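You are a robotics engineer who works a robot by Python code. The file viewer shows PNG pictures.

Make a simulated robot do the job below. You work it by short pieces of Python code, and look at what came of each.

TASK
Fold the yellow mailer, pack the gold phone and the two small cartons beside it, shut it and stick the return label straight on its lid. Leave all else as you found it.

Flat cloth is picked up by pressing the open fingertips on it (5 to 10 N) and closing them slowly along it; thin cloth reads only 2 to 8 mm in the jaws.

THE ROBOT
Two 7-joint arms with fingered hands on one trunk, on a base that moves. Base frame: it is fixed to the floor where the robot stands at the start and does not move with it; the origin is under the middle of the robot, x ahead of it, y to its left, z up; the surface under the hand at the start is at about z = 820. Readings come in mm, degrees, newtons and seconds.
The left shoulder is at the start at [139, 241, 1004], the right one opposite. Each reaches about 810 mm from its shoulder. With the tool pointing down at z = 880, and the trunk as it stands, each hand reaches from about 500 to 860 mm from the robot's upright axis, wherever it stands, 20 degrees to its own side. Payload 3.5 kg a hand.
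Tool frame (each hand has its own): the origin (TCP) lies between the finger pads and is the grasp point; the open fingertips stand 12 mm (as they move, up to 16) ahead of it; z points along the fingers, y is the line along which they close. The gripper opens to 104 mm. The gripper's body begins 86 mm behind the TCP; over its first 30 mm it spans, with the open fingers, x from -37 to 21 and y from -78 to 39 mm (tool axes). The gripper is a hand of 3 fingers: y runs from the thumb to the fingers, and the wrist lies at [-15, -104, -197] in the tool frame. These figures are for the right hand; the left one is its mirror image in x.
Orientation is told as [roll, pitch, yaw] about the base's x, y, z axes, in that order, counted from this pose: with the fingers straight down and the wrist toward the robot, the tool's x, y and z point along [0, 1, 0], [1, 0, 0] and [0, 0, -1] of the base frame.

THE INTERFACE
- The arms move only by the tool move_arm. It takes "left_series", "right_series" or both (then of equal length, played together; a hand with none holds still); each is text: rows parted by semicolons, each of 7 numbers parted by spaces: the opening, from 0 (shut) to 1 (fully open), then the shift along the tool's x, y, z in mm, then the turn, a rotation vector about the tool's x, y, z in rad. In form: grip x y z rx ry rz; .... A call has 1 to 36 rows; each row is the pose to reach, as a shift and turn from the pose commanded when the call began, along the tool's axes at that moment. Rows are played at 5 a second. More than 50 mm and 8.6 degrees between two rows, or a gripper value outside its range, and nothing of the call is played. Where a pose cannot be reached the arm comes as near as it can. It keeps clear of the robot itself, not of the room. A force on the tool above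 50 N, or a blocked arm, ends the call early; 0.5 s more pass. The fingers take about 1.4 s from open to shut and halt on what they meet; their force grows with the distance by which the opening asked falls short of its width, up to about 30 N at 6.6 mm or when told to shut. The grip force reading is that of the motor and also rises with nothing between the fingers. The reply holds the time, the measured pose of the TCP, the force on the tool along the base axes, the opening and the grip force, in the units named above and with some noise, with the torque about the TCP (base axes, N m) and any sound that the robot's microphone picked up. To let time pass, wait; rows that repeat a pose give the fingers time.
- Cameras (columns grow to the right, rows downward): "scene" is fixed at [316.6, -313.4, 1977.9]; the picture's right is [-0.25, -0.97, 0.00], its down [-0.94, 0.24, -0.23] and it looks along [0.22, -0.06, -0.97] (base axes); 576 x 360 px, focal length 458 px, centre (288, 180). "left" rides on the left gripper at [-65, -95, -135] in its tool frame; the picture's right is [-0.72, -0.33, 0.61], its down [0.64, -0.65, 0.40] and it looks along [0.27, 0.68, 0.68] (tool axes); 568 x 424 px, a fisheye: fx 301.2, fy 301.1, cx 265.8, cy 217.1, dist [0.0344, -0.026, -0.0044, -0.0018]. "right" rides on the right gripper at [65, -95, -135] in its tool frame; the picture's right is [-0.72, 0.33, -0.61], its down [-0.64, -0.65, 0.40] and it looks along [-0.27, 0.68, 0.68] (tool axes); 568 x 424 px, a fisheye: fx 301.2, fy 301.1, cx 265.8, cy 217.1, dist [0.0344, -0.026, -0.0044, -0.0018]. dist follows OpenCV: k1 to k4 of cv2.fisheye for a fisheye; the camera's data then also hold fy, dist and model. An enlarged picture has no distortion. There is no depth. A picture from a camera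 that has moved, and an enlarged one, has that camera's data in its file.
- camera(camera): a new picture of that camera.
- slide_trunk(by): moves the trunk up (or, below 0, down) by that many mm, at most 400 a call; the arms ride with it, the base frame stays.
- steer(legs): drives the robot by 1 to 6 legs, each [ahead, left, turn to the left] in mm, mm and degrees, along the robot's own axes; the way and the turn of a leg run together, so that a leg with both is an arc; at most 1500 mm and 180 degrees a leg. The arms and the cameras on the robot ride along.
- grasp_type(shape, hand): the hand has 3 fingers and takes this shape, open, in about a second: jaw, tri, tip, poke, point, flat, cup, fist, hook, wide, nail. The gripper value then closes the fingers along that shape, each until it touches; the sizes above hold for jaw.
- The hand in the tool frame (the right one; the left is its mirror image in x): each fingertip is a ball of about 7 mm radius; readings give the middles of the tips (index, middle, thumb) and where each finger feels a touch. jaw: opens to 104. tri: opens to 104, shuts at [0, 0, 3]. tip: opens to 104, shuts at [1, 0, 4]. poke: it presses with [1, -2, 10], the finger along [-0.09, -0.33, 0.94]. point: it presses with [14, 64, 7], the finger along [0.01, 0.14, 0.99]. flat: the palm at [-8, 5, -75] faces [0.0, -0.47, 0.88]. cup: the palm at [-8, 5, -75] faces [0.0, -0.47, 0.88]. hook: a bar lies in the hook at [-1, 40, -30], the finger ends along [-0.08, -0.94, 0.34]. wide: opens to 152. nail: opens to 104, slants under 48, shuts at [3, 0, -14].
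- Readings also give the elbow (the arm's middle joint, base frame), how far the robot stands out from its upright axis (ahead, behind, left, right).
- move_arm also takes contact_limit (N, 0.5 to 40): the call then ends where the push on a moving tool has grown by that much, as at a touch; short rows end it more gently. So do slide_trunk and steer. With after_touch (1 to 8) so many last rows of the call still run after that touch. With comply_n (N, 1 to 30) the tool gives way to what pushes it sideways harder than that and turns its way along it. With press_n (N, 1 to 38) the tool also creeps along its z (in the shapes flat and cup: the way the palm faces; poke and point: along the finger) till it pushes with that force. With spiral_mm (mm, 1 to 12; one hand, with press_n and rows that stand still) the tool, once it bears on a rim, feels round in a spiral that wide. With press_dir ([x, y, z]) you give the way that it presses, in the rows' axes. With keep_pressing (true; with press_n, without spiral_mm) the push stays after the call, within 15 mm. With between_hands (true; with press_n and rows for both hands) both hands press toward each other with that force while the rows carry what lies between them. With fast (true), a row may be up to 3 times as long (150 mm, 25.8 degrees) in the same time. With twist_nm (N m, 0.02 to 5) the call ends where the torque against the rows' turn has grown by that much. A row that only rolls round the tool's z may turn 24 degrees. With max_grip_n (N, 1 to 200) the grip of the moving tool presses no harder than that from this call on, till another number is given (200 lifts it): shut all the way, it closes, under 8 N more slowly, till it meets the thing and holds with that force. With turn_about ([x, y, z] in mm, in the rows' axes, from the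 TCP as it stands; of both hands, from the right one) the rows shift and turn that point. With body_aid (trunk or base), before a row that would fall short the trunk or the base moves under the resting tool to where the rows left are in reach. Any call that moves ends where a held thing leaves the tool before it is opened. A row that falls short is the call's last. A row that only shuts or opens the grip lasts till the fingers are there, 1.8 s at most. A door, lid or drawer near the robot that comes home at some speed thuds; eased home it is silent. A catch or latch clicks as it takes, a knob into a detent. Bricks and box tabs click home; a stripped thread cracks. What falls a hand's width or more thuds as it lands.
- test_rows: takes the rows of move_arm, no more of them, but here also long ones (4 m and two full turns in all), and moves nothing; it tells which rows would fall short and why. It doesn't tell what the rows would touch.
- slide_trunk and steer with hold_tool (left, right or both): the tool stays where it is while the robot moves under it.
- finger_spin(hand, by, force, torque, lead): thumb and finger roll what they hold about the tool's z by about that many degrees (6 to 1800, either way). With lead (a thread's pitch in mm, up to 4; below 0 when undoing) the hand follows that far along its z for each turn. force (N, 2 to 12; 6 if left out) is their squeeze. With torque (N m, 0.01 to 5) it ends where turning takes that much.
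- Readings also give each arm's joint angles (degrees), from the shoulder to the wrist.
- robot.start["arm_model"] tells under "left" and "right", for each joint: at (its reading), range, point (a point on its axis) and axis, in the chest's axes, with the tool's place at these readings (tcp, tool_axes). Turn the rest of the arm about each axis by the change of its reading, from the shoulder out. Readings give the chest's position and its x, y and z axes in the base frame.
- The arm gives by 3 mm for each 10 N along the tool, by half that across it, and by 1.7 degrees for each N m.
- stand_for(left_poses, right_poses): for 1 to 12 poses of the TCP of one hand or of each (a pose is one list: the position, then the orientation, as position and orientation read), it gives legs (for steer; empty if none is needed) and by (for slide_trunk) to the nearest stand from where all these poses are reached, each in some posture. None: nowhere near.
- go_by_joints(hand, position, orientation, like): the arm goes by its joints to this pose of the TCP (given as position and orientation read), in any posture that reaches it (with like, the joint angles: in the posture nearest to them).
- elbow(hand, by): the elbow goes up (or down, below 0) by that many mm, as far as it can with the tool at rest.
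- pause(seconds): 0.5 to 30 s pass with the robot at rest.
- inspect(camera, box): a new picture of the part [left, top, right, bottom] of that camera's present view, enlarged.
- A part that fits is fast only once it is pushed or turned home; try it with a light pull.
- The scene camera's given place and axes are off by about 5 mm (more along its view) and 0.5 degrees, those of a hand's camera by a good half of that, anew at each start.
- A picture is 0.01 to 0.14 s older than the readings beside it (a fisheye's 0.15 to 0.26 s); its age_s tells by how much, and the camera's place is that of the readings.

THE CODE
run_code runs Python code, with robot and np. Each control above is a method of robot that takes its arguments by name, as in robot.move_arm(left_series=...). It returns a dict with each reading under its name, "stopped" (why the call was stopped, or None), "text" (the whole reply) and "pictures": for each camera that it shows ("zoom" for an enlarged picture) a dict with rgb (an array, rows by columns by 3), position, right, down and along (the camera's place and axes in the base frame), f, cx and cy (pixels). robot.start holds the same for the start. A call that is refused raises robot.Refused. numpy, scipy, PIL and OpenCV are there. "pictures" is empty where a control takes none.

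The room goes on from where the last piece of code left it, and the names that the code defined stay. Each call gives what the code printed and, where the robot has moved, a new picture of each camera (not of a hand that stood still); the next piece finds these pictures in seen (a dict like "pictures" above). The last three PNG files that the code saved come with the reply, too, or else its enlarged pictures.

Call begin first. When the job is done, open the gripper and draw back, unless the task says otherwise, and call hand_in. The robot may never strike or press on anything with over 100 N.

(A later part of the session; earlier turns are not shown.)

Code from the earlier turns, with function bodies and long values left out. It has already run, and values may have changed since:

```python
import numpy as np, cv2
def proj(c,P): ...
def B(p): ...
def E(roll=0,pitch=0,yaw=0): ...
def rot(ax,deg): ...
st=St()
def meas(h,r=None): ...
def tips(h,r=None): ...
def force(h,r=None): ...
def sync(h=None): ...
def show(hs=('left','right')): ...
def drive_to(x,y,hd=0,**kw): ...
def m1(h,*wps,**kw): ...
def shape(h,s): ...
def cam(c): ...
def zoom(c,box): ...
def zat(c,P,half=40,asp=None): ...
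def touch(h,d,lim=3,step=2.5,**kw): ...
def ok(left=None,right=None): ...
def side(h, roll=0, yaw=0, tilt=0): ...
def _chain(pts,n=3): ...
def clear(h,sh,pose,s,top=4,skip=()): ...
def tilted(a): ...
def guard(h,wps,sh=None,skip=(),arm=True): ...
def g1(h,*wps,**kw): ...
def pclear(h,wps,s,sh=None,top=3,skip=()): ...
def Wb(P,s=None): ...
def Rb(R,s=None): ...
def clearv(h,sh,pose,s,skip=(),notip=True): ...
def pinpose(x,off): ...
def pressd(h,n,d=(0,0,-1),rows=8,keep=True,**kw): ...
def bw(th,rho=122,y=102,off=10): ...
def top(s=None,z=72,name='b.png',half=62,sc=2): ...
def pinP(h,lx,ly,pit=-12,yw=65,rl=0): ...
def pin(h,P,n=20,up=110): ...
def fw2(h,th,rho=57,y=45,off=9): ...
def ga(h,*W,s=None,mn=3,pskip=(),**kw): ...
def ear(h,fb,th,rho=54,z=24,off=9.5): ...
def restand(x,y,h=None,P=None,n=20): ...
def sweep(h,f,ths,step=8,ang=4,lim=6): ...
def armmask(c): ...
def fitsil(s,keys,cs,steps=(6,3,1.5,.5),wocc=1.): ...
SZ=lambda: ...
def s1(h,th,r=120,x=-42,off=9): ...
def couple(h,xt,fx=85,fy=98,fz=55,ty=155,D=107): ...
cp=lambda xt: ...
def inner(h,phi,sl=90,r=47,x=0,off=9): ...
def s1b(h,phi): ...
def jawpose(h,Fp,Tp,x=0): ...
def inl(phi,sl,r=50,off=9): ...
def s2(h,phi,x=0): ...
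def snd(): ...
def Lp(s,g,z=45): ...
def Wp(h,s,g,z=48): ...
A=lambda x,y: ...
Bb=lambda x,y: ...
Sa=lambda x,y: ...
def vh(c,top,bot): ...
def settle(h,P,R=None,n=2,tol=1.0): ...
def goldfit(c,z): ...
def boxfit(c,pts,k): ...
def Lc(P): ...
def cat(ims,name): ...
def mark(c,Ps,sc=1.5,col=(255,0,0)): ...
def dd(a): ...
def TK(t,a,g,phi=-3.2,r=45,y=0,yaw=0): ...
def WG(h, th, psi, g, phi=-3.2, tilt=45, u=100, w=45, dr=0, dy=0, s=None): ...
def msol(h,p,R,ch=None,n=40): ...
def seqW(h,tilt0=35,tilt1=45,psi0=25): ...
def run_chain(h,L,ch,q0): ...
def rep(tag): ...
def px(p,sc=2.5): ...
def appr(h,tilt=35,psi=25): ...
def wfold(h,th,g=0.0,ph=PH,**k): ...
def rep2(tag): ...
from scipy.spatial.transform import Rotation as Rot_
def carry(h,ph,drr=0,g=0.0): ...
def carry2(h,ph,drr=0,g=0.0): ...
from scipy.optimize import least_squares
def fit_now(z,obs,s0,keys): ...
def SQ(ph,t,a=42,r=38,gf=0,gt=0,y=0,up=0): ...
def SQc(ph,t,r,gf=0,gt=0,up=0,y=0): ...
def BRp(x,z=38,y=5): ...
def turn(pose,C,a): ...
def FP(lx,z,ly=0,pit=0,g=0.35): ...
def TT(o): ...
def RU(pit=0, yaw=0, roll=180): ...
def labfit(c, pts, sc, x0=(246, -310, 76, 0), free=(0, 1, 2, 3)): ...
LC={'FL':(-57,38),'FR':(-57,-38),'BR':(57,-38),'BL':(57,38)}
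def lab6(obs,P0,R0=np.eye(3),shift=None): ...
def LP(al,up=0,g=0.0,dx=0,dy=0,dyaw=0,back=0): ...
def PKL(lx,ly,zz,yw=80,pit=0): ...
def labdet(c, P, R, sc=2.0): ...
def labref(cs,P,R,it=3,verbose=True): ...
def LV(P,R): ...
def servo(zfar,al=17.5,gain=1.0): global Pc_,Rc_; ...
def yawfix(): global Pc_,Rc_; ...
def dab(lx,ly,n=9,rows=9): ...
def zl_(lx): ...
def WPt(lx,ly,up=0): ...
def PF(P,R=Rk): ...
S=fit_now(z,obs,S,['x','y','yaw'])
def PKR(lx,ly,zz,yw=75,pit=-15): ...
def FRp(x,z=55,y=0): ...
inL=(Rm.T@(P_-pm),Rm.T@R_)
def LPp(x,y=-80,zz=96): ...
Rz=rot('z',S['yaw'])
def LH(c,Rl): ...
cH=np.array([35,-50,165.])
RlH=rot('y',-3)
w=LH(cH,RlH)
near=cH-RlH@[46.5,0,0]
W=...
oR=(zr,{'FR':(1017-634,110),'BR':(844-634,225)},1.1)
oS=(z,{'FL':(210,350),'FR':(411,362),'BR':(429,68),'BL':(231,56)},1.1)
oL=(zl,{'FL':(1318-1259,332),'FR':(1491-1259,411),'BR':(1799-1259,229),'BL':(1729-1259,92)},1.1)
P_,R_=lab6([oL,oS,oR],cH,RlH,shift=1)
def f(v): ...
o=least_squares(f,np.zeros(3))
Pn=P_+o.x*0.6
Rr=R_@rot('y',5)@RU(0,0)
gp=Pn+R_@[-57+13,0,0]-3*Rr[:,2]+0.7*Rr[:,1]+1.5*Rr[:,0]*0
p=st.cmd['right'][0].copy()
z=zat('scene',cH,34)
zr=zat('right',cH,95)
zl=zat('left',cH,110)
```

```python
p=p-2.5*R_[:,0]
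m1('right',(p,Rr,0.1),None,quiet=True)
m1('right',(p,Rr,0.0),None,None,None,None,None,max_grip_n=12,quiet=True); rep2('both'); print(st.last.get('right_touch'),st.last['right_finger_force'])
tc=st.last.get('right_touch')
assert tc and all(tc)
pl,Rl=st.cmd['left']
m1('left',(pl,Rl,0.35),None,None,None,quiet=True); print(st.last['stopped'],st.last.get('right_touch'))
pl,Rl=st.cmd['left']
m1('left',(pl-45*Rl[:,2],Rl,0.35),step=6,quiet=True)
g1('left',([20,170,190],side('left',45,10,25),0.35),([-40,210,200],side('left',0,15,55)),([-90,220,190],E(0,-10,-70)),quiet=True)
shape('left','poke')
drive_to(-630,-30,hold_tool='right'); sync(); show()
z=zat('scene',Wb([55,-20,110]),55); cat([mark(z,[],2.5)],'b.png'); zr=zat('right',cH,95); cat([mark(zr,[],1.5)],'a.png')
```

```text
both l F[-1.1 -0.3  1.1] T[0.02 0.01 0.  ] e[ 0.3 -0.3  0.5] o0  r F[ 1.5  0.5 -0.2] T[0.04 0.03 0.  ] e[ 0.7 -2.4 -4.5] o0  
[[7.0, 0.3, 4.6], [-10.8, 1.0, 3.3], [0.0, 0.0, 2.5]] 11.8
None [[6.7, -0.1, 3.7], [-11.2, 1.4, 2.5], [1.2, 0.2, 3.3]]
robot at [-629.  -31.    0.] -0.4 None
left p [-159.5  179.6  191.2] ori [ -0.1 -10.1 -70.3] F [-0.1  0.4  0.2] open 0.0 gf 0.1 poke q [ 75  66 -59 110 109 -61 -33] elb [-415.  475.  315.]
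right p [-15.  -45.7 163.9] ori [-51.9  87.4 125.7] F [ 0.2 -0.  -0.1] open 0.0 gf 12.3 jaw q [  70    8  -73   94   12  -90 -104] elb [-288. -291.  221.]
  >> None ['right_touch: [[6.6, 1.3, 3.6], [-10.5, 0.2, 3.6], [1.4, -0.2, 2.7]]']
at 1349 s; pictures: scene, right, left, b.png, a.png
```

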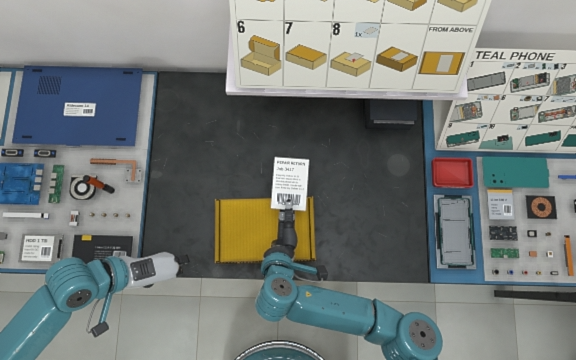

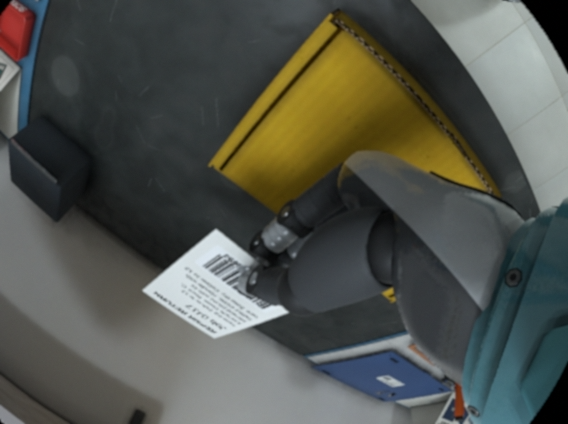

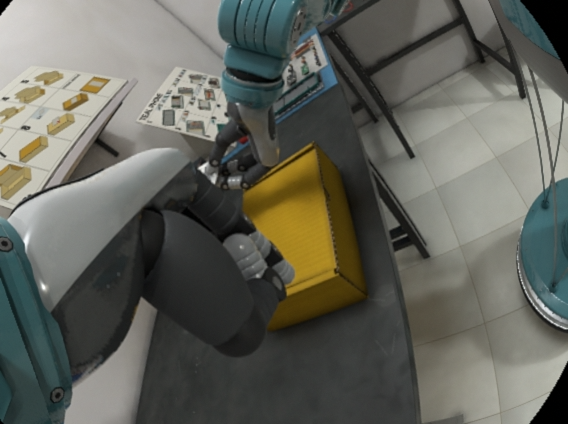

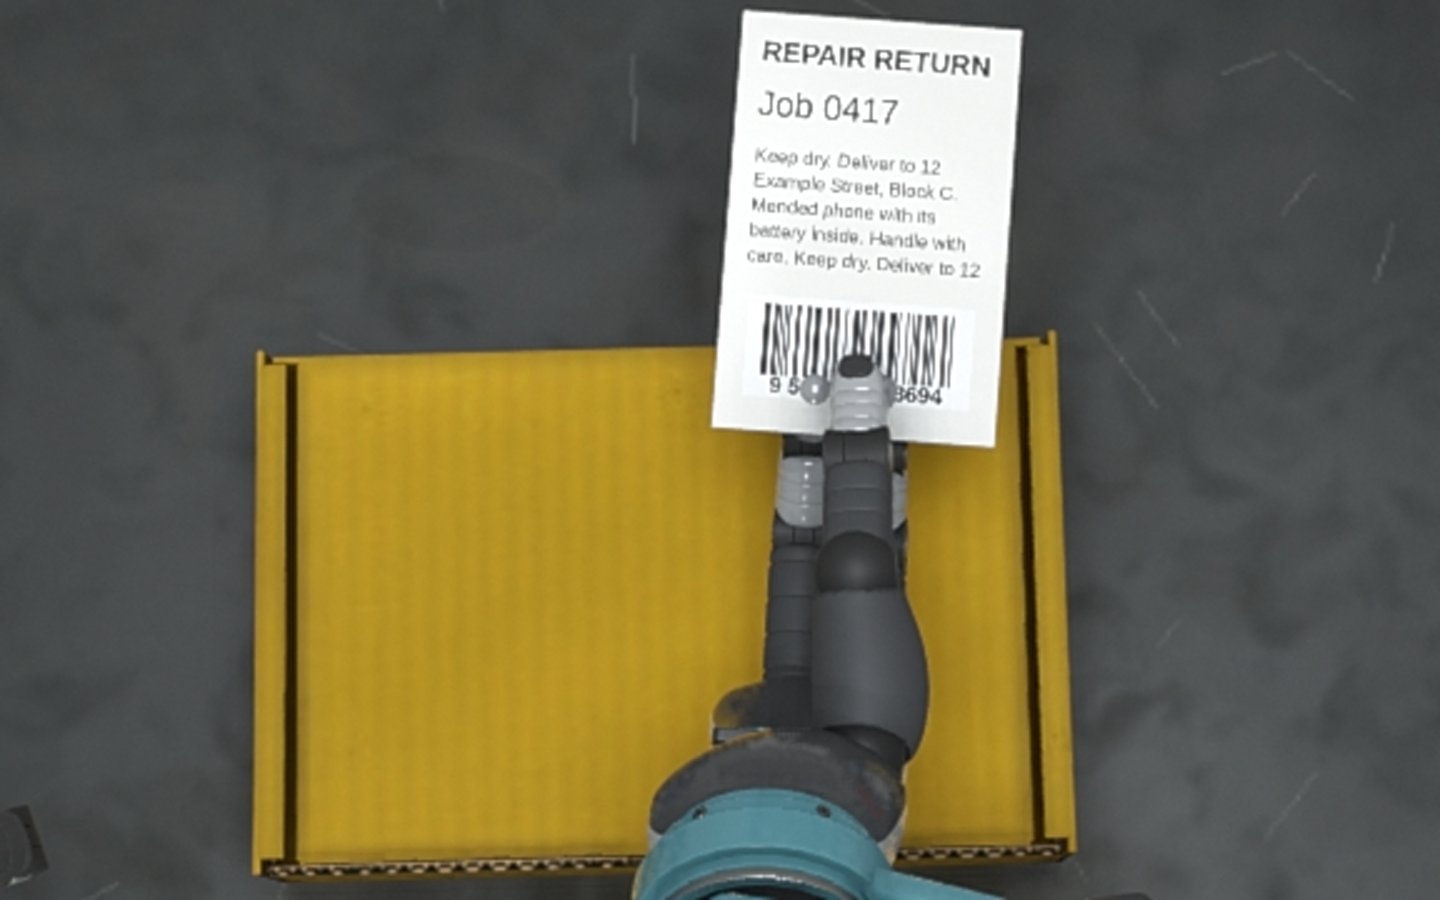

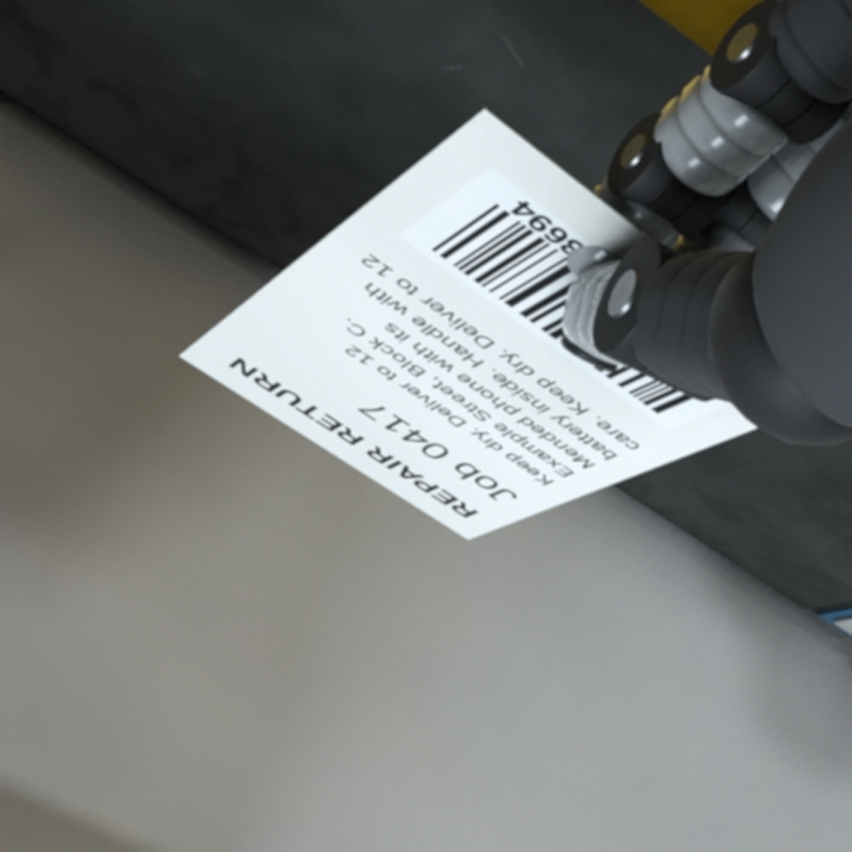

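```python
obs=[(('box',(75.3,117.5),76),(256,352)),(('box',(75.3,-117.5),76),(1056,330)),(('box',(-75.3,117.5),76),(252,873)),(('box',(-75.3,-117.5),76),(1076,851))]
S=fit_now(z,obs,S,['x','y','yaw']); print(S['x'],S['y'],S['yaw'])
pm,Rm=meas('right')[:2]
oR=(zr,{'FR':(485,107),'BR':(179,356),'BL':(470,539)},1.5)
oS=(z,{'FL':(712,427),'FR':(994,446),'BR':(1023,30),'BL':(744,10)},2.5)
P_,R_=lab6([oR,oS],pm+[46,0,4],shift=1)
inH=(Rm.T@(P_-pm),Rm.T@R_); print(inH[0].round(1))
for al in (18,19,20): print(al,clear('right','jaw',LP(al,g=0.08),S,4))
AL=19
W=[LP(8,70),LP(AL,40),LP(AL,14)]
print(ok(right=W+[LP(AL,0),LP(AL,0,back=40)]),pclear('right',W,S))
g1('right',*W[:2],step=15,ang=4,quiet=True); m1('right',W[2],None,None,step=6,quiet=True); show(('right',))
g1('left',([-100,150,170],E(0,0,-80)),PKL(48,20,140,85),PKL(47,-20,115,85),quiet=True)
pm,Rm=meas('right')[:2]; Pc_,Rc_=pm+Rm@inH[0],Rm@inH[1]
cs=LV(Pc_,Rc_); Pc_,Rc_=labref(cs,Pc_+[-2,-2,2],Rc_,it=4); cat([mark(c_,[Pc_+Rc_@[*LC[k],0] for k in LC],1.1) for c_ in cs],'a.png')
```

```text
[-0.   0.  -0.2  0.7 -0.2 -0.2  0.4 -0.6]
-58.8 5.9 2.6
label c [ 33.2 -49.9 166.4] ypr [-2.8 -4.4 -0.1] shift [-1.8 -1.2  2. ] res 0.8
[ 2.  -3.9 48.3]
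18 middle/F:7 middle/lid:11 middle/tk:12 index/F:17
19 middle/F:9 middle/lid:13 middle/tk:14 index/F:19
20 middle/F:12 middle/lid:15 middle/tk:17 index/lid:21
True [('middle/F', (25.0, '11/11')), ('middle/lid', (29.0, '11/11')), ('middle/tk', (30.0, '11/11'))]
right p [-99.2 -14.2 122. ] ori [ -5.4  65.1 177.2] F [ 0.4  0.2 -0.1] open 0.0 gf 11.4 jaw q [  76    6  -76   99   41  -98 -100] elb [-277. -282.  246.]
  >> None ['right_touch: [[7.1, 0.8, 3.9], [-11.4, 0.7, 3.0], [1.6, 0.3, 2.7]]']
n [45, 51, 23] c [  1.7 -20.9 109.2] yaw-box -0.17 pitch 18.5 roll 0.3 shifts [ 3.1  2.4 -3.9  0.2  3.6 -4.4] rms 0.78 BL [55.9 17.  91.3] BR [ 55.5 -59.   90.9]
at 1355 s; pictures: scene, right, left, a.png
```

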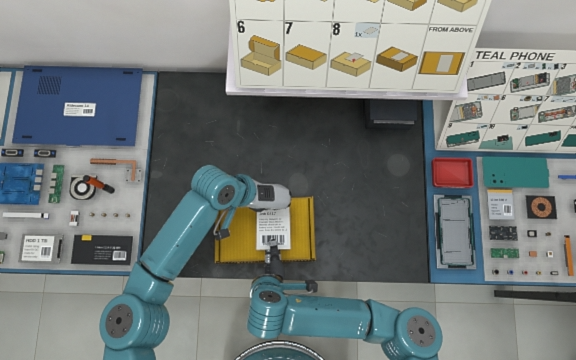

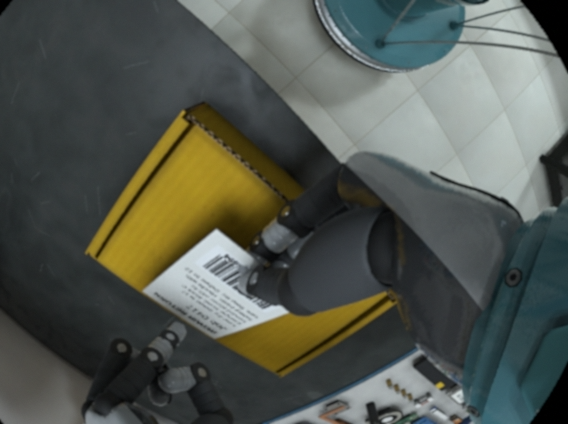

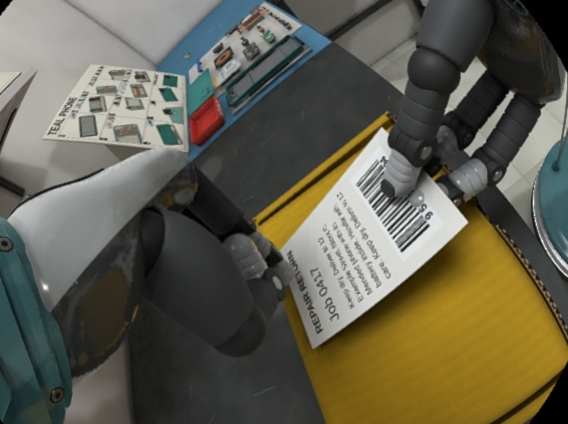

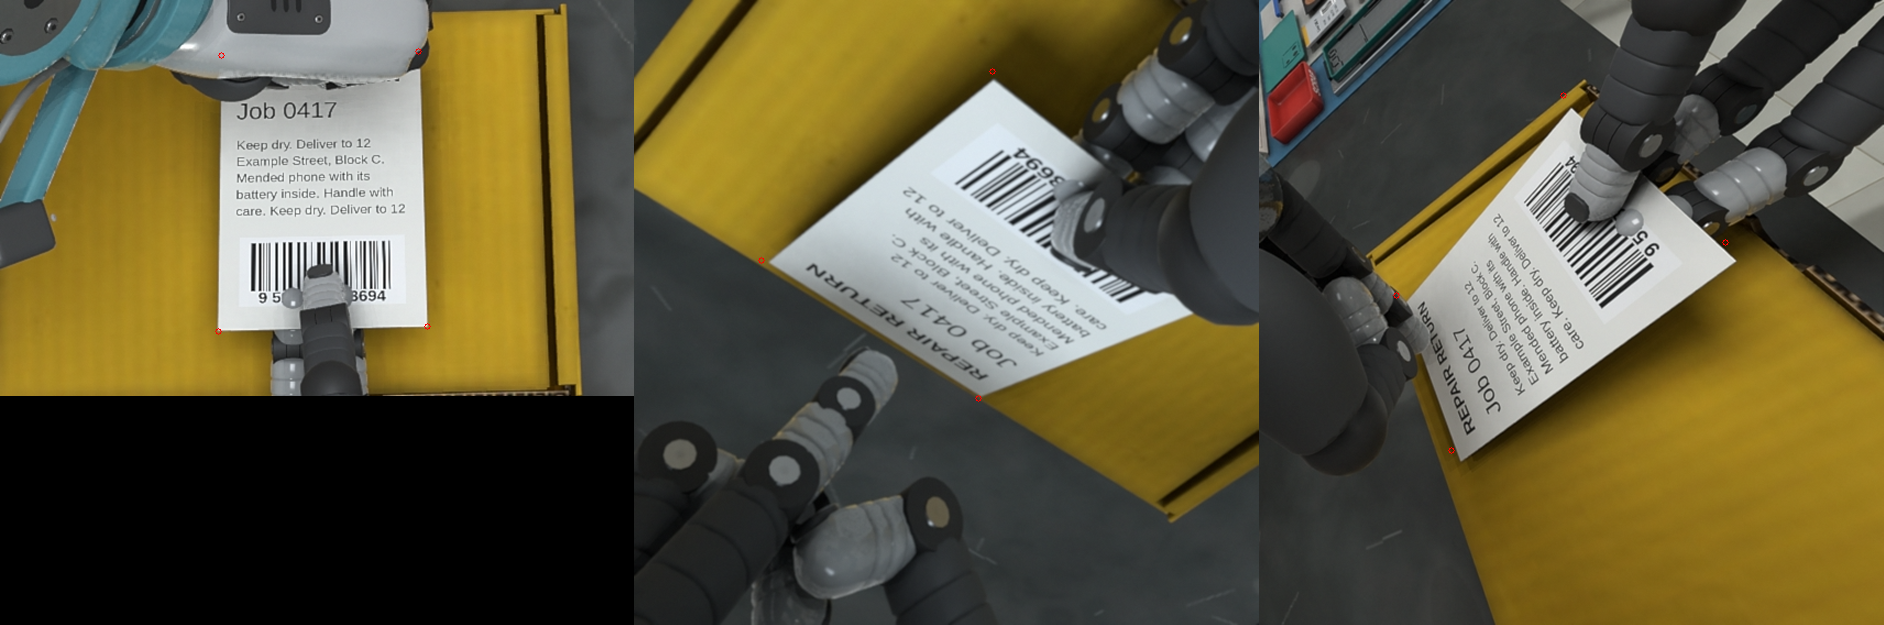

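```python
def servo(zfar,al=17.0,xf=59.0,yf=-19.7):
    global Pc_,Rc_
    Rl=rot('z',S['yaw'])@rot('y',al); c=Wb([xf,yf,zfar])-57*Rl[:,0]
    Q=Rl@Rc_.T; pm,Rm=meas('right')[:2]; p,R=st.cmd['right']
    pn=c+Q@(pm-Pc_)+(p-pm)
    m1('right',(pn,Q@R),None,None,step=2,ang=1.5,quiet=True)
    Pc_,Rc_=labref(LV(c,Rl),c,Rl,it=3)
for zf in (84,80): servo(zf)
print(settle('left',PKL(49,-19.5,97,85)[0]))
for zf in (78.5,77): servo(zf)
print(clear('right','jaw',(meas('right')[0],meas('right')[1],0.08),S,3))
r=touch('left',[0,0,-15],lim=1.3,step=1.2); print(st.last.get('left_touch'),Lc(tips('left')[0]).round(1)); snd()
cs=LV(Pc_,Rc_); Pc_,Rc_=labref(cs,Pc_,Rc_); cat([mark(c,[],1.1) for c in cs],'a.png')
```

```text
n [45, 59, 18] c [  4.9 -19.6 100.7] yaw-box -0.05 pitch 17.3 roll -0.2 shifts [ 1.9  2.2 -3.1 -0.3  3.7 -4.9] rms 0.38 BL [59.3 18.4 83.7] BR [ 59.3 -57.6  83.9]
n [45, 59, 31] c [  4.4 -19.4  95.3] yaw-box 0.02 pitch 17.3 roll -0.1 shifts [ 2.   1.4 -3.6 -0.   3.5 -4.4] rms 0.38 BL [58.8 18.7 78.4] BR [ 58.9 -57.3  78.5]
[ 0.4 -0.4  0.5]
n [45, 56, 26] c [  4.6 -20.5  96.1] yaw-box 0.13 pitch 16.8 roll 0.5 shifts [ 1.6  1.9 -2.8 -0.   3.3 -3.9] rms 0.36 BL [59.2 17.6 80. ] BR [ 59.1 -58.4  79.3]
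n [45, 58, 22] c [  4.5 -19.2  94.5] yaw-box 0.01 pitch 16.5 roll 0.0 shifts [ 2.1  1.3 -3.6 -0.1  3.3 -4.3] rms 0.36 BL [59.2 18.8 78.4] BR [ 59.2 -57.2  78.4]
middle/F:5 middle/lid:8 middle/tk:9
left p [ -7.  -10.4  89.1] ori [  0.1   0.1 -82.4] F [0.1 0.4 0.2] open 0.0 gf 0.0 poke q [ 84   7 -68  40  95 -70 -57] elb [-257.  213.  290.]
  >> stopped in row 12 (left hand): the force on the tool changed by as much as was asked; the commanded pose now lies on the row's line, as far along as the tool got ['left_touch: [[-5.4, 4.1, 10.8], -, -]', 'right_touch: [[6.9, 0.9, 4.0], [-11.3, 0.7, 2.6], [0.4, 0.5, 2.9]]', "stopped in row 12 (left hand): the force on the tool changed by as much as was asked; the commanded pose now lies on the row's line, as far along as the tool got"]
[[-5.4, 4.1, 10.8], None, None] [ 48.7 -20.1  86.3]
n [45, 54, 30] c [  4.4 -19.3  93.9] yaw-box -0.33 pitch 16.6 roll -0.2 shifts [ 1.8  1.5 -3.   1.2  3.1 -2.9] rms 0.39 BL [59.2 18.4 77.5] BR [ 58.9 -57.6  77.7]
at 1365 s; pictures: scene, right, left, a.png
```

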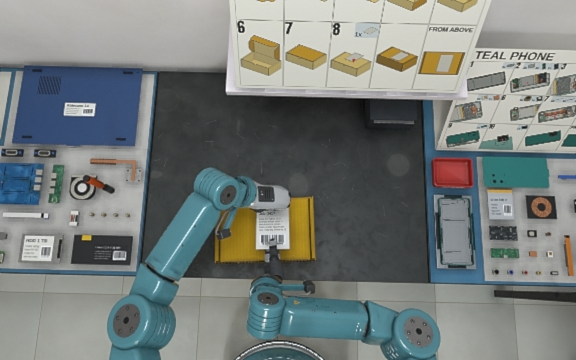

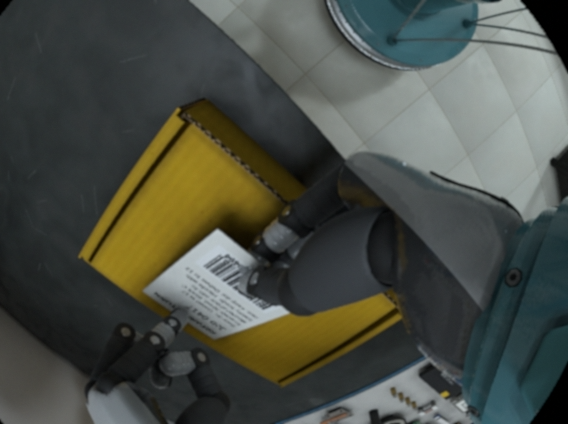

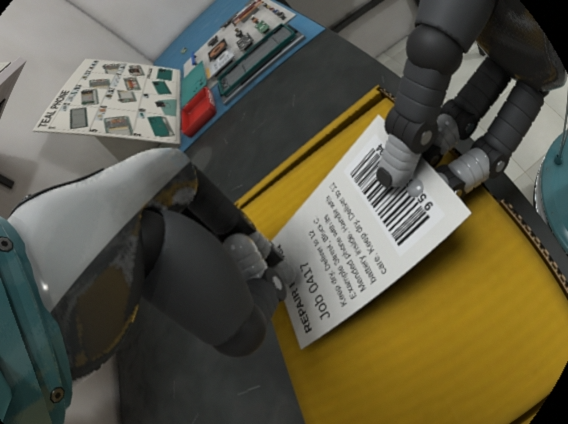

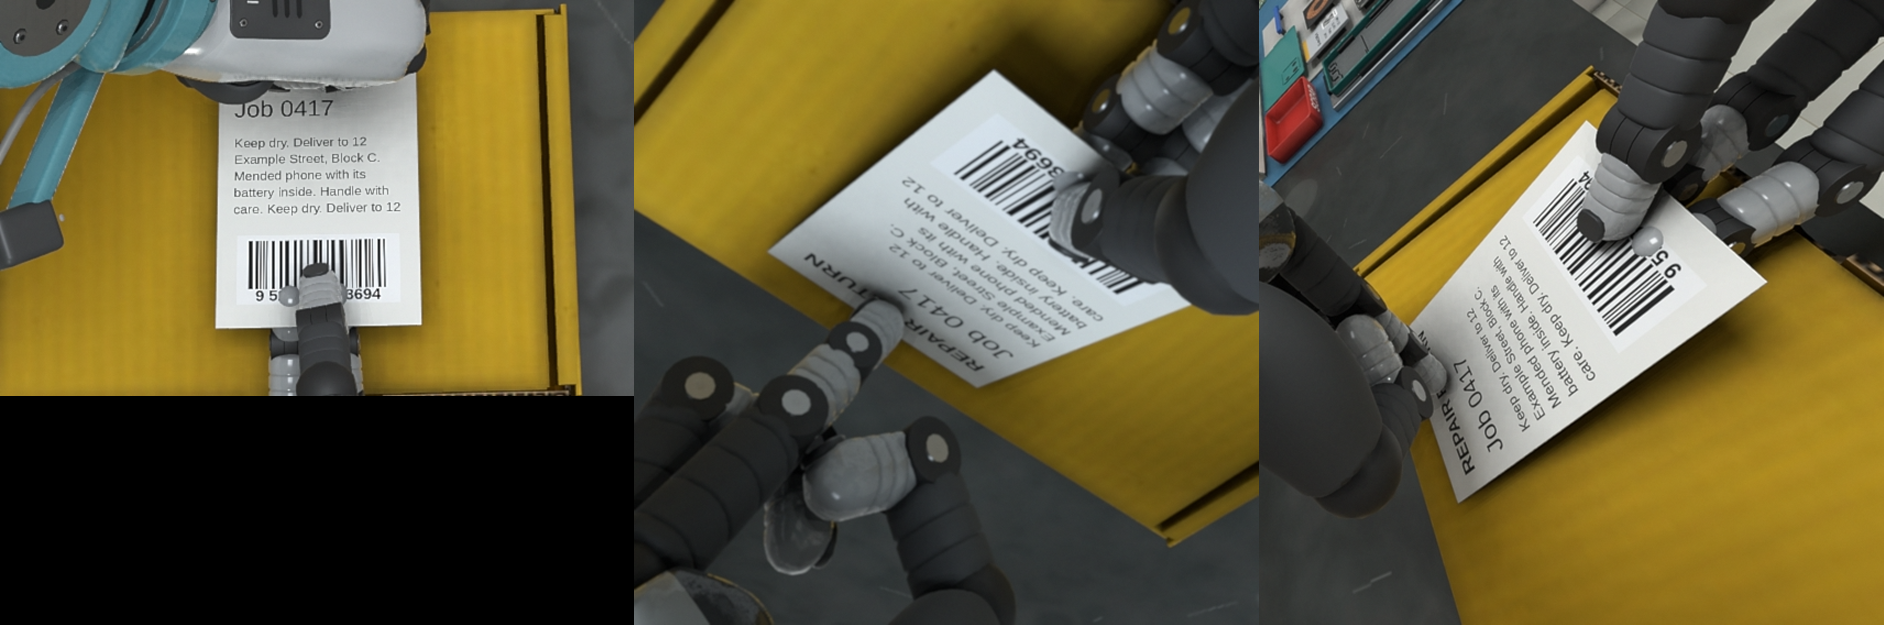

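```python
pressd('left',3,rows=6,quiet=True); rep2('press')
Pc_,Rc_=labref(LV(Pc_,Rc_),Pc_,Rc_)
p,R=st.cmd['right']; Rz=rot('z',S['yaw'])
m1('right',(p+[0,0,1.5],R,0.07),None,None,None,quiet=True); rep2('open'); print(st.last.get('right_touch'),st.last.get('left_touch'))
Pc_,Rc_=labref(LV(Pc_,Rc_),Pc_,Rc_)
p,R=st.cmd['right']
m1('right',p+Rz@[-8,0,0],None,step=1.5,quiet=True); rep2('8')
Pc_,Rc_=labref(LV(Pc_,Rc_),Pc_,Rc_)
e=Rot_.from_matrix(Rc_).as_euler('ZYX',degrees=True)[0]-S['yaw']
if abs(e)<1.0:
    m1('right',p+Rz@[-34,0,-1],None,None,step=1.5,quiet=True); rep2('34'); snd()
    Rl=rot('z',S['yaw'])@rot('y',-1.8); c=Wb([0,-19.5,75])
    Pc_,Rc_=labref(LV(c,Rl),c,Rl)
cs=LV(Pc_,Rc_); cat([mark(c_,[],1.1) for c_ in cs],'a.png')
```

```text
press l F[ 0.3 -0.2  2.4] T[-0.02  0.    0.03] e[ 0.  -0.   0.7] o0  r F[-0.1 -0.2  0.4] T[-0.02  0.02 -0.02] e[ 0.8  0.1 -0.6] o0  
n [45, 54, 31] c [  4.3 -19.2  93.9] yaw-box -0.26 pitch 16.6 roll -0.2 shifts [ 1.8  1.4 -2.9  1.1  2.7 -3. ] rms 0.38 BL [59.1 18.5 77.5] BR [ 58.8 -57.5  77.7]
open l F[0.6 0.4 4.7] T[0.   0.02 0.  ] e[ 0.1 -0.1  1.2] o0  r F[-0.2 -0.9 -0.8] T[0.04 0.   0.01] e[-0.1 -0.3 -2. ] o5  
[None, [-10.4, 5.7, 3.2], None] [[-5.1, 3.6, 10.1], None, None]
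n [45, 51, 11] c [  3.8 -19.5  92.5] yaw-box -0.34 pitch 15.1 roll -0.1 shifts [ 1.7  2.  -2.6  0.2  3.7 -4.1] rms 0.4 BL [59.  18.2 77.6] BR [ 58.6 -57.8  77.7]
8 l F[ 1.2 -0.7  2.3] T[-0.06  0.04 -0.02] e[ 0.1 -0.2  1. ] o0  r F[0.1 0.2 0.5] T[0.   0.01 0.02] e[ 1.8  1.  -0.1] o5  
n [45, 53, 12] c [  3.6 -19.3  93. ] yaw-box -0.37 pitch 15.5 roll -0.2 shifts [ 1.6  0.6 -3.1  0.5  0.  -4.5] rms 0.35 BL [58.7 18.3 77.6] BR [ 58.3 -57.7  77.9]
34 l F[-0.8 -0.7  2.4] T[0.03 0.06 0.03] e[-0.8  0.4 -4.3] o0  r F[ 1.2 -0.5  0.2] T[-0.01  0.02  0.01] e[ 1.1  0.8 -1.6] o7  
n [51, 59, 43] c [  2.4 -20.1  75.2] yaw-box 0.40 pitch -1.6 roll -0.2 shifts [ 1.   0.8 -2.2  1.1  3.7 -2.7] rms 0.31 BL [59.1 18.3 76.6] BR [ 59.7 -57.7  76.9]
at 1374 s; pictures: scene, right, left, a.png
```

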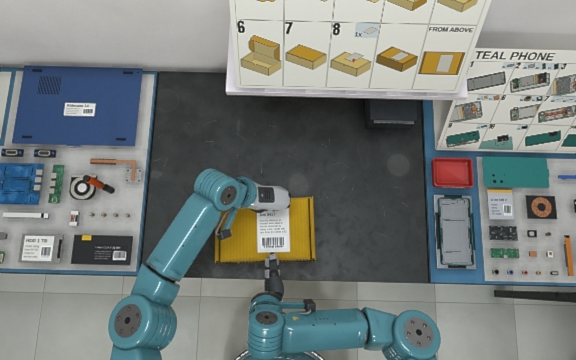

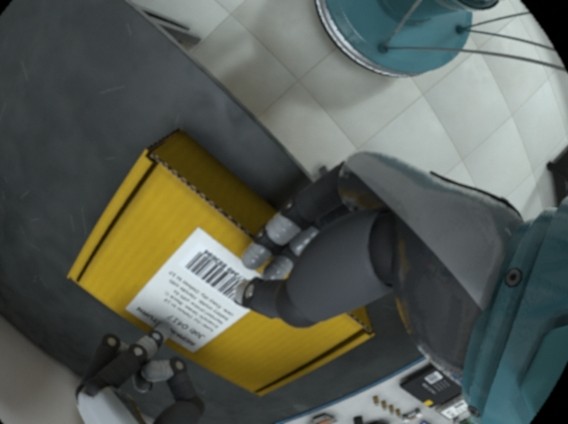

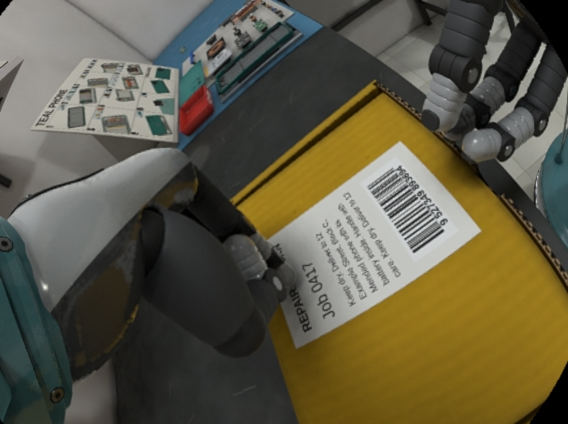

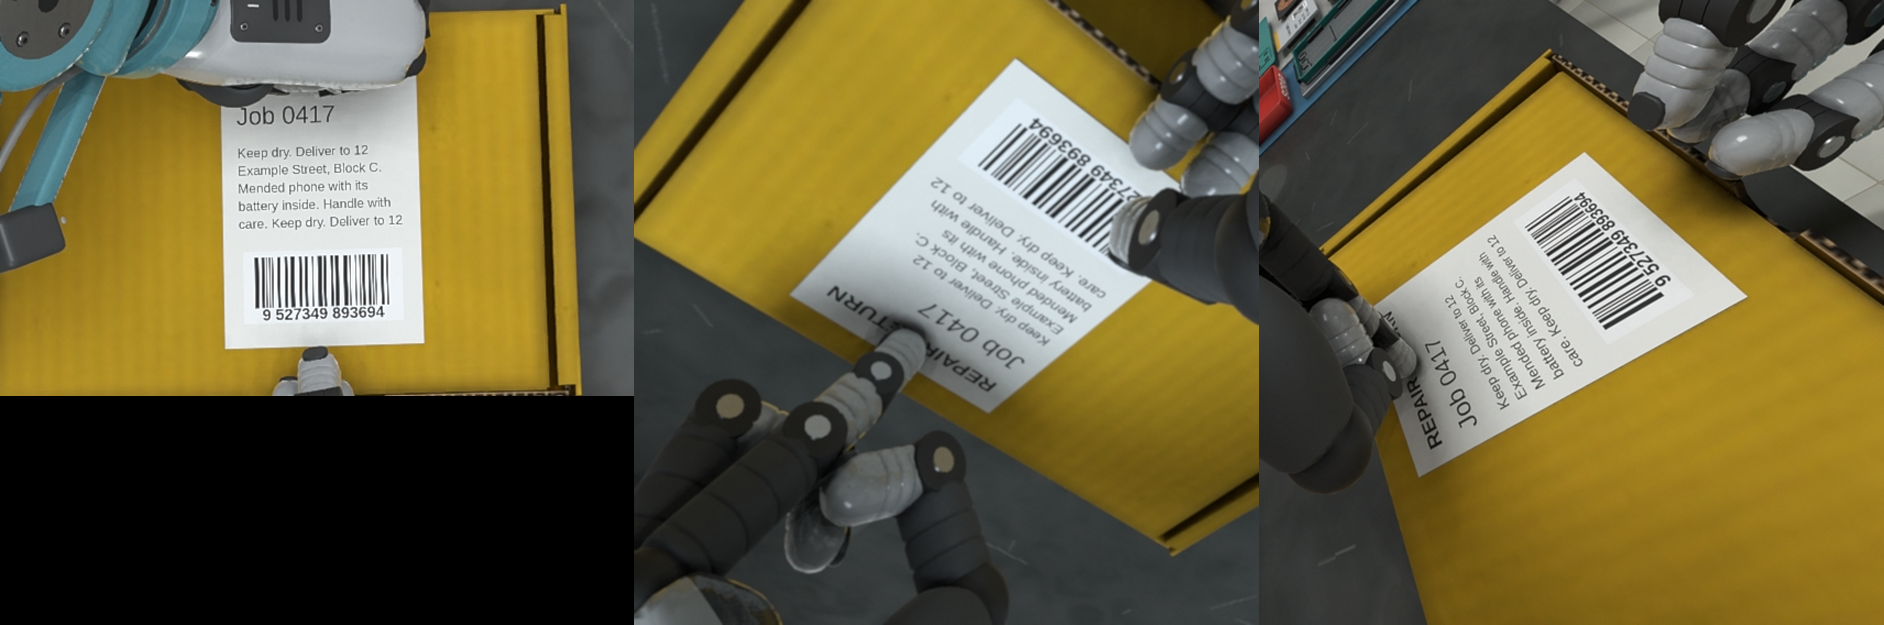

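```python
p,R=st.cmd['right']
w=[p+np.array([-12,-20,40.]), ([-110,-200,160],RU(30,0,180),0.3)]
print(ok(right=w))
try: print(guard(right=w))
except Exception as e: print('guard',e)
rep2('now')
```

```text
True
guard guard() got an unexpected keyword argument 'right'
now l F[-0.8 -0.7  2.4] T[0.03 0.06 0.03] e[-0.8  0.4 -4.3] o0  r F[ 1.2 -0.5  0.2] T[-0.01  0.02  0.01] e[ 1.1  0.8 -1.6] o7
at 1374 s; pictures: scene
```

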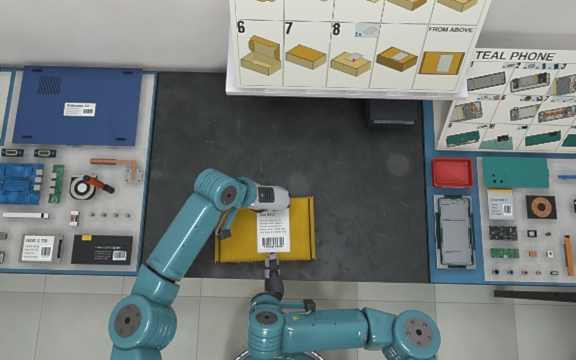

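```python
r=g1('right',*w)
rep2('moved'); print(meas('right')[0].round(1))
```

```text
right p [-109.3 -199.4  159.5] ori [   0.2   60.3 -179.6] F [-0.1  0.4  0. ] open 30.3 gf 0.0 jaw q [  84   40  -75  120   60  -95 -106] elb [-313. -448.  298.]
  >> None ['left_touch: [[-4.5, 6.4, 10.7], -, -]']
moved l F[-1.1 -0.6  3.8] T[-0.02  0.02  0.01] e[-1.   0.9 -4.1] o0  r F[-0.1  0.4  0. ] T[-0.01  0.01  0.  ] e[ 0.7  0.6 -0.5] o30  
[-109.3 -199.4  159.5]
at 1376 s; pictures: scene, right
```

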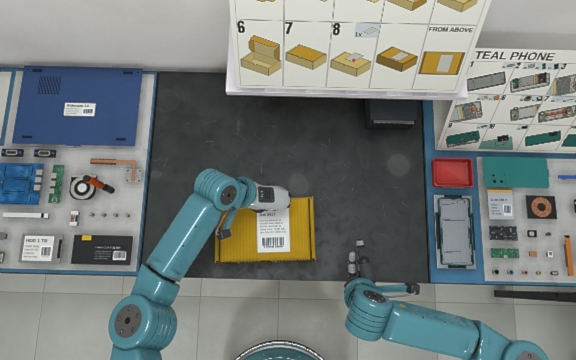

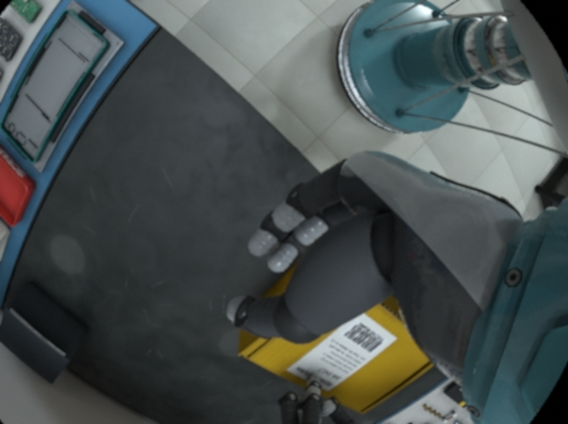

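```python
sync('left')
print(Lc(tips('left')[0]).round(1))
m1('left',st.cmd['left'][0]+[0,0,16],step=4,quiet=True)
rep2('lifted'); snd()
for pit in (-19,-10):
    w=[PKL(45,-20,100,85,pit)]
    print(pit, ok(left=w), ok(left=[PKL(45,-20,100,85,pit),PKL(-45,-20,100,85,pit),PKL(-45,-20,80,85,pit)]))
    R=PKL(45,-20,100,85,pit)[1]
    print('finger dir',(R@np.array([0.09,-0.33,0.94])).round(2))
```

```text
[ 49.1 -21.4  81.4]
lifted l F[ 0.2 -0.4  0.1] T[-0.01  0.02 -0.02] e[ 0.2 -2.  -1.3] o0  r F[ 0.  -0.8  0.3] T[0.   0.   0.01] e[ 0.5  0.4 -0.3] o30  
-19 True True
finger dir [ 0.09  0.02 -1.  ]
-10 True True
finger dir [ 0.07  0.17 -0.98]
at 1377 s; pictures: scene, left
```

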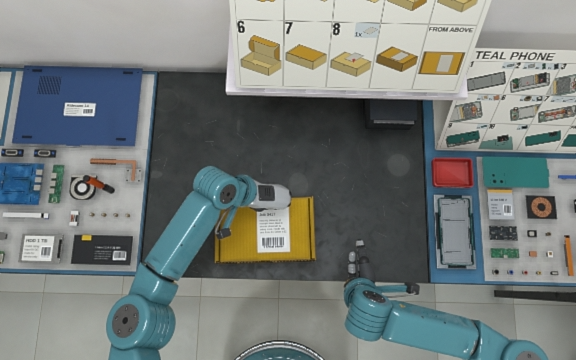

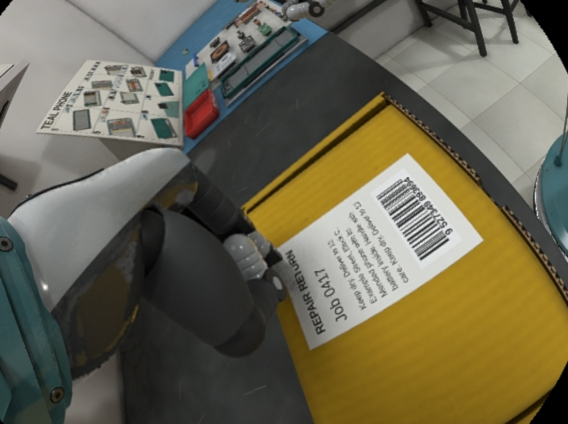

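```python
def dab2(lx,ly,n=8,rows=8,yw=85,pit=-19):
    z0=73.5+lx*0.03+7.5
    m1('left',PKL(lx,ly,z0+12,yw,pit),step=15,quiet=True)
    m1('left',PKL(lx,ly,z0+0.5,yw,pit),step=3,contact_limit=2,quiet=True)
    t0=Lc(tips('left')[0]).round(1)
    pressd('left',n,rows=rows,keep=False,quiet=True); F=force('left'); t=Lc(tips('left')[0]).round(1); snd(); 
    tx=[l for l in st.last['text'].split('\n') if 'left_touch' in l]
    sync('left')
    m1('left',st.cmd['left'][0]+[0,0,16],step=5,quiet=True)
    print((lx,ly),'F',F.round(1),'from',t0,'to',t,tx)
m1('left',PKL(30,-20,104,85,-19),step=15,quiet=True)
dab2(3,-20,8)
c=[cam('scene'),cam('left')]
Pc_,Rc_=labref(c,Pc_,Rc_)
```

```text
(3, -20) F [-0.4  1.2  8.1] from [  4.3 -22.2  81.6] to [  5.  -22.   78.4] ['left_touch: [[-4.4, 4.1, 11.1], -, -]']
n [65, 37] c [  2.9 -19.5  80.1] yaw-box 0.14 pitch -1.6 roll -0.5 shifts [-0.5  3.1 -5.9] rms 0.36 BL [59.8 18.6 81.4] BR [ 59.9 -57.4  82. ]
at 1383 s; pictures: scene, left
```

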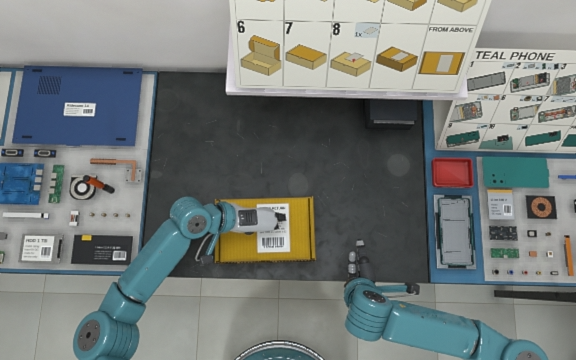

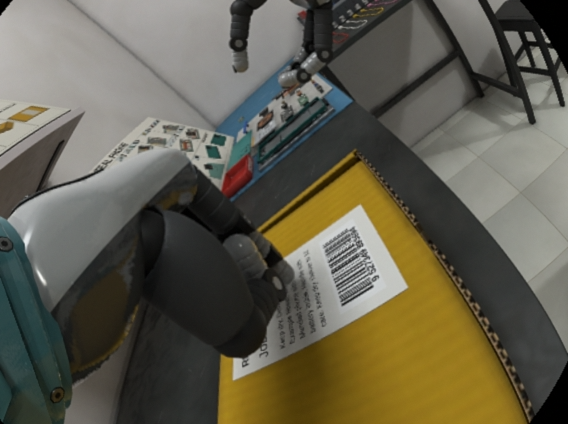

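```python
dab2(-42,-18,8)
dab2(44,-18,8)
c=[cam('scene'),cam('left')]
Pc_,Rc_=labref(c,Pc_,Rc_)
```

```text
left p [-99.4 -13.7  79. ] ori [ -0.1 -18.7 -82.1] F [-0.4 -0.1  1.2] open 0.0 gf 0.0 poke q [ 64  29 -60  84  97 -54 -47] elb [-318.  334.  212.]
  >> stopped in row 4 (left hand): the force on the tool changed by as much as was asked; the commanded pose now lies on the row's line, as far along as the tool got ['left_touch: [[-3.8, 2.6, 11.6], -, -]', "stopped in row 4 (left hand): the force on the tool changed by as much as was asked; the commanded pose now lies on the row's line, as far along as the tool got"]
(-42, -18) F [-0.5  1.2  8. ] from [-43.6 -20.   76.5] to [-43.6 -20.3  76. ] ['left_touch: [[-5.2, 4.2, 11.0], -, -]']
(44, -18) F [-0.5  1.5  8.3] from [ 43.4 -19.9  79.9] to [ 45.7 -18.6  79.5] ['left_touch: [[-5.1, 3.9, 11.8], -, -]']
n [55, 64] c [  2.9 -19.2  75.4] yaw-box 0.22 pitch -1.6 roll -0.1 shifts [ 0.9  2.5 -0.7] rms 0.23 BL [59.7 19.  76.8] BR [ 60. -57.  77.]
at 1395 s; pictures: scene, left
```

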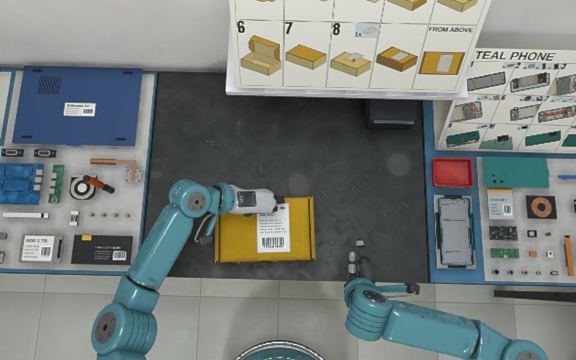

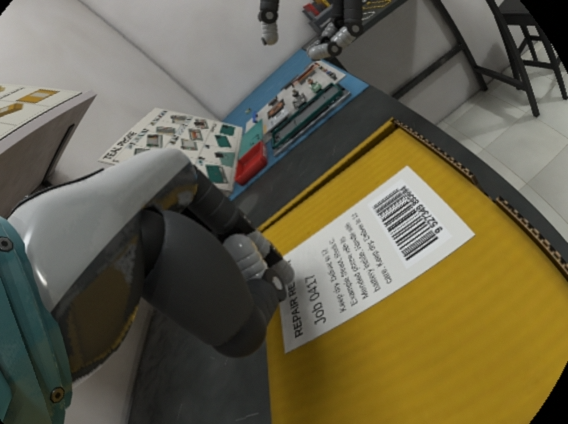

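```python
for lx,ly in [(46,8),(46,-44),(3,-44),(-42,-44),(-42,9),(3,9)]:
    dab2(lx,ly,7,rows=7)
    if st.last['stopped']: print(st.last['stopped'])
m1('left',PKL(3,70,140,85,-19),step=25,quiet=True)
c=[cam('scene'),cam('left')]
Pc_,Rc_=labref(c,Pc_,Rc_)
cat([zat('scene',Wb([0,0,72]),45)['rgb']] if isinstance(zat('scene',Wb([0,0,72]),45),dict) else [zat('scene',Wb([0,0,72]),45)],'a.png')
```

```text
left p [-12.5  17.   82.4] ori [  0.1 -19.  -82.7] F [ 0.4 -0.1  0.5] open 0.0 gf 0.1 poke q [ 72  17 -52  50 103 -67 -69] elb [-281.  270.  234.]
  >> stopped in row 4 (left hand): the force on the tool changed by as much as was asked; the commanded pose now lies on the row's line, as far along as the tool got ['left_touch: [[-1.6, -1.1, 8.9], -, -]', "stopped in row 4 (left hand): the force on the tool changed by as much as was asked; the commanded pose now lies on the row's line, as far along as the tool got"]
(46, 8) F [-0.7  1.9  7.1] from [44.7  6.8 79.6] to [44.8  9.5 79.1] ['left_touch: [[-5.4, 5.1, 11.1], -, -]']
left p [ -7.6 -37.3  82.1] ori [ -0.1 -18.8 -82.3] F [0.6 0.7 1.3] open 0.0 gf 0.0 poke q [ 73   9 -53  44  99 -64 -67] elb [-274.  230.  242.]
  >> stopped in row 4 (left hand): the force on the tool changed by as much as was asked; the commanded pose now lies on the row's line, as far along as the tool got ['left_touch: [[-4.2, 2.3, 10.7], -, -]', "stopped in row 4 (left hand): the force on the tool changed by as much as was asked; the commanded pose now lies on the row's line, as far along as the tool got"]
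(46, -44) F [-0.9  0.8  6.8] from [ 46.8 -47.8  79.3] to [ 46.2 -46.7  80.1] ['left_touch: [[-5.5, 2.6, 9.5], -, -]']
left p [-52.1 -37.8  81.9] ori [ -0.3 -18.5 -82.4] F [-0.6  0.7  0. ] open 0.0 gf 0.1 poke q [ 67  17 -54  65  95 -61 -55] elb [-295.  271.  216.]
  >> stopped in row 4 (left hand): the force on the tool changed by as much as was asked; the commanded pose now lies on the row's line, as far along as the tool got ["stopped in row 4 (left hand): the force on the tool changed by as much as was asked; the commanded pose now lies on the row's line, as far along as the tool got"]
(3, -44) F [ 0.8 -1.7  6.9] from [  3.5 -49.6  79.4] to [  2.9 -47.5  77.3] ['left_touch: [[-4.4, 3.6, 10.0], -, -]']
(-42, -44) F [-1.9  3.   7.5] from [-41.5 -43.4  77.3] to [-42.  -43.7  78.3] ['left_touch: [[-5.7, 2.9, 10.8], -, -]']
left p [-99.3  12.9  80.3] ori [ -0.1 -18.6 -82.3] F [ 0.1 -0.2  0.1] open 0.0 gf 0.0 poke q [ 59  30 -51  85  94 -61 -49] elb [-333.  335.  194.]
  >> stopped in row 4 (left hand): the force on the tool changed by as much as was asked; the commanded pose now lies on the row's line, as far along as the tool got ['left_touch: [[-1.4, -3.3, 8.4], -, -]', "stopped in row 4 (left hand): the force on the tool changed by as much as was asked; the commanded pose now lies on the row's line, as far along as the tool got"]
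(-42, 9) F [-2.   0.7  7.1] from [-42.6   8.1  78.5] to [-42.    7.6  77.6] ['left_touch: [[-5.4, 3.9, 10.8], -, -]']
left p [-52.6  15.9  80.6] ori [  0.3 -18.7 -82. ] F [ 0.8 -0.6  0.7] open 0.0 gf 0.1 poke q [ 64  24 -49  70  96 -64 -57] elb [-310.  306.  207.]
  >> stopped in row 4 (left hand): the force on the tool changed by as much as was asked; the commanded pose now lies on the row's line, as far along as the tool got ['left_touch: [[-2.4, 2.0, 9.7], -, -]', "stopped in row 4 (left hand): the force on the tool changed by as much as was asked; the commanded pose now lies on the row's line, as far along as the tool got"]
(3, 9) F [-0.7 -1.7  5.6] from [ 4.7  8.  77.9] to [ 4.1  9.6 77.3] ['left_touch: [[-3.5, 2.6, 9.4], -, -]']
n [76, 50] c [  2.5 -19.3  82.9] yaw-box 0.16 pitch -1.6 roll -0.6 shifts [ -0.7   1.3 -10.3] rms 0.47 BL [59.4 18.9 84.1] BR [ 59.6 -57.1  84.9]
at 1429 s; pictures: scene, left, a.png
```

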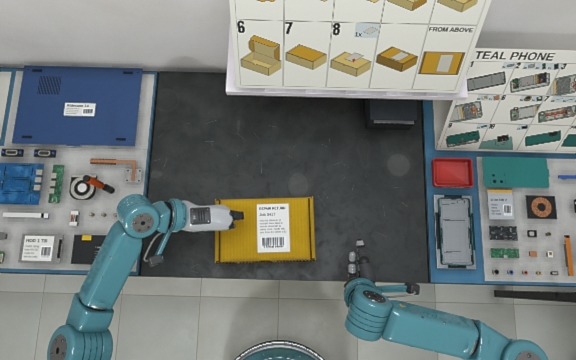

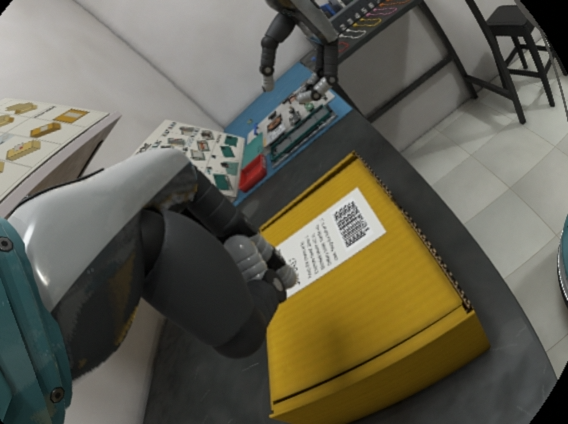

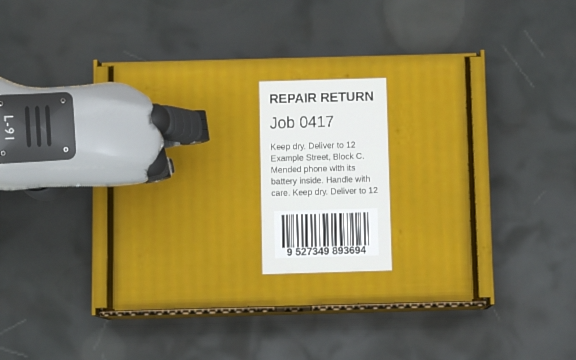

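```python
w=[st.cmd['left'][0]+np.array([-10,40,40.]),([-130,220,190],E(0,-10,-70))]
print(ok(left=w))
g1('left',*w)
shape('left','jaw') if shape.__code__.co_varnames[0] in ('h','hand') else shape('jaw','left')
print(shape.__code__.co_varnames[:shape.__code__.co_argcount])
a=zat('scene',Wb([0,0,72]),45); b=zoom('scene',[370,15,475,85])
g=lambda z: z['rgb'] if isinstance(z,dict) else z
cat([g(a),g(b)],'a.png')
```

```text
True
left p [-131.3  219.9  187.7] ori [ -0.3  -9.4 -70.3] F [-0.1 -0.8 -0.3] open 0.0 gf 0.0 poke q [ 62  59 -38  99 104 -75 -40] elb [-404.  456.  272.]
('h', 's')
at 1432 s; pictures: scene, left, a.png
```

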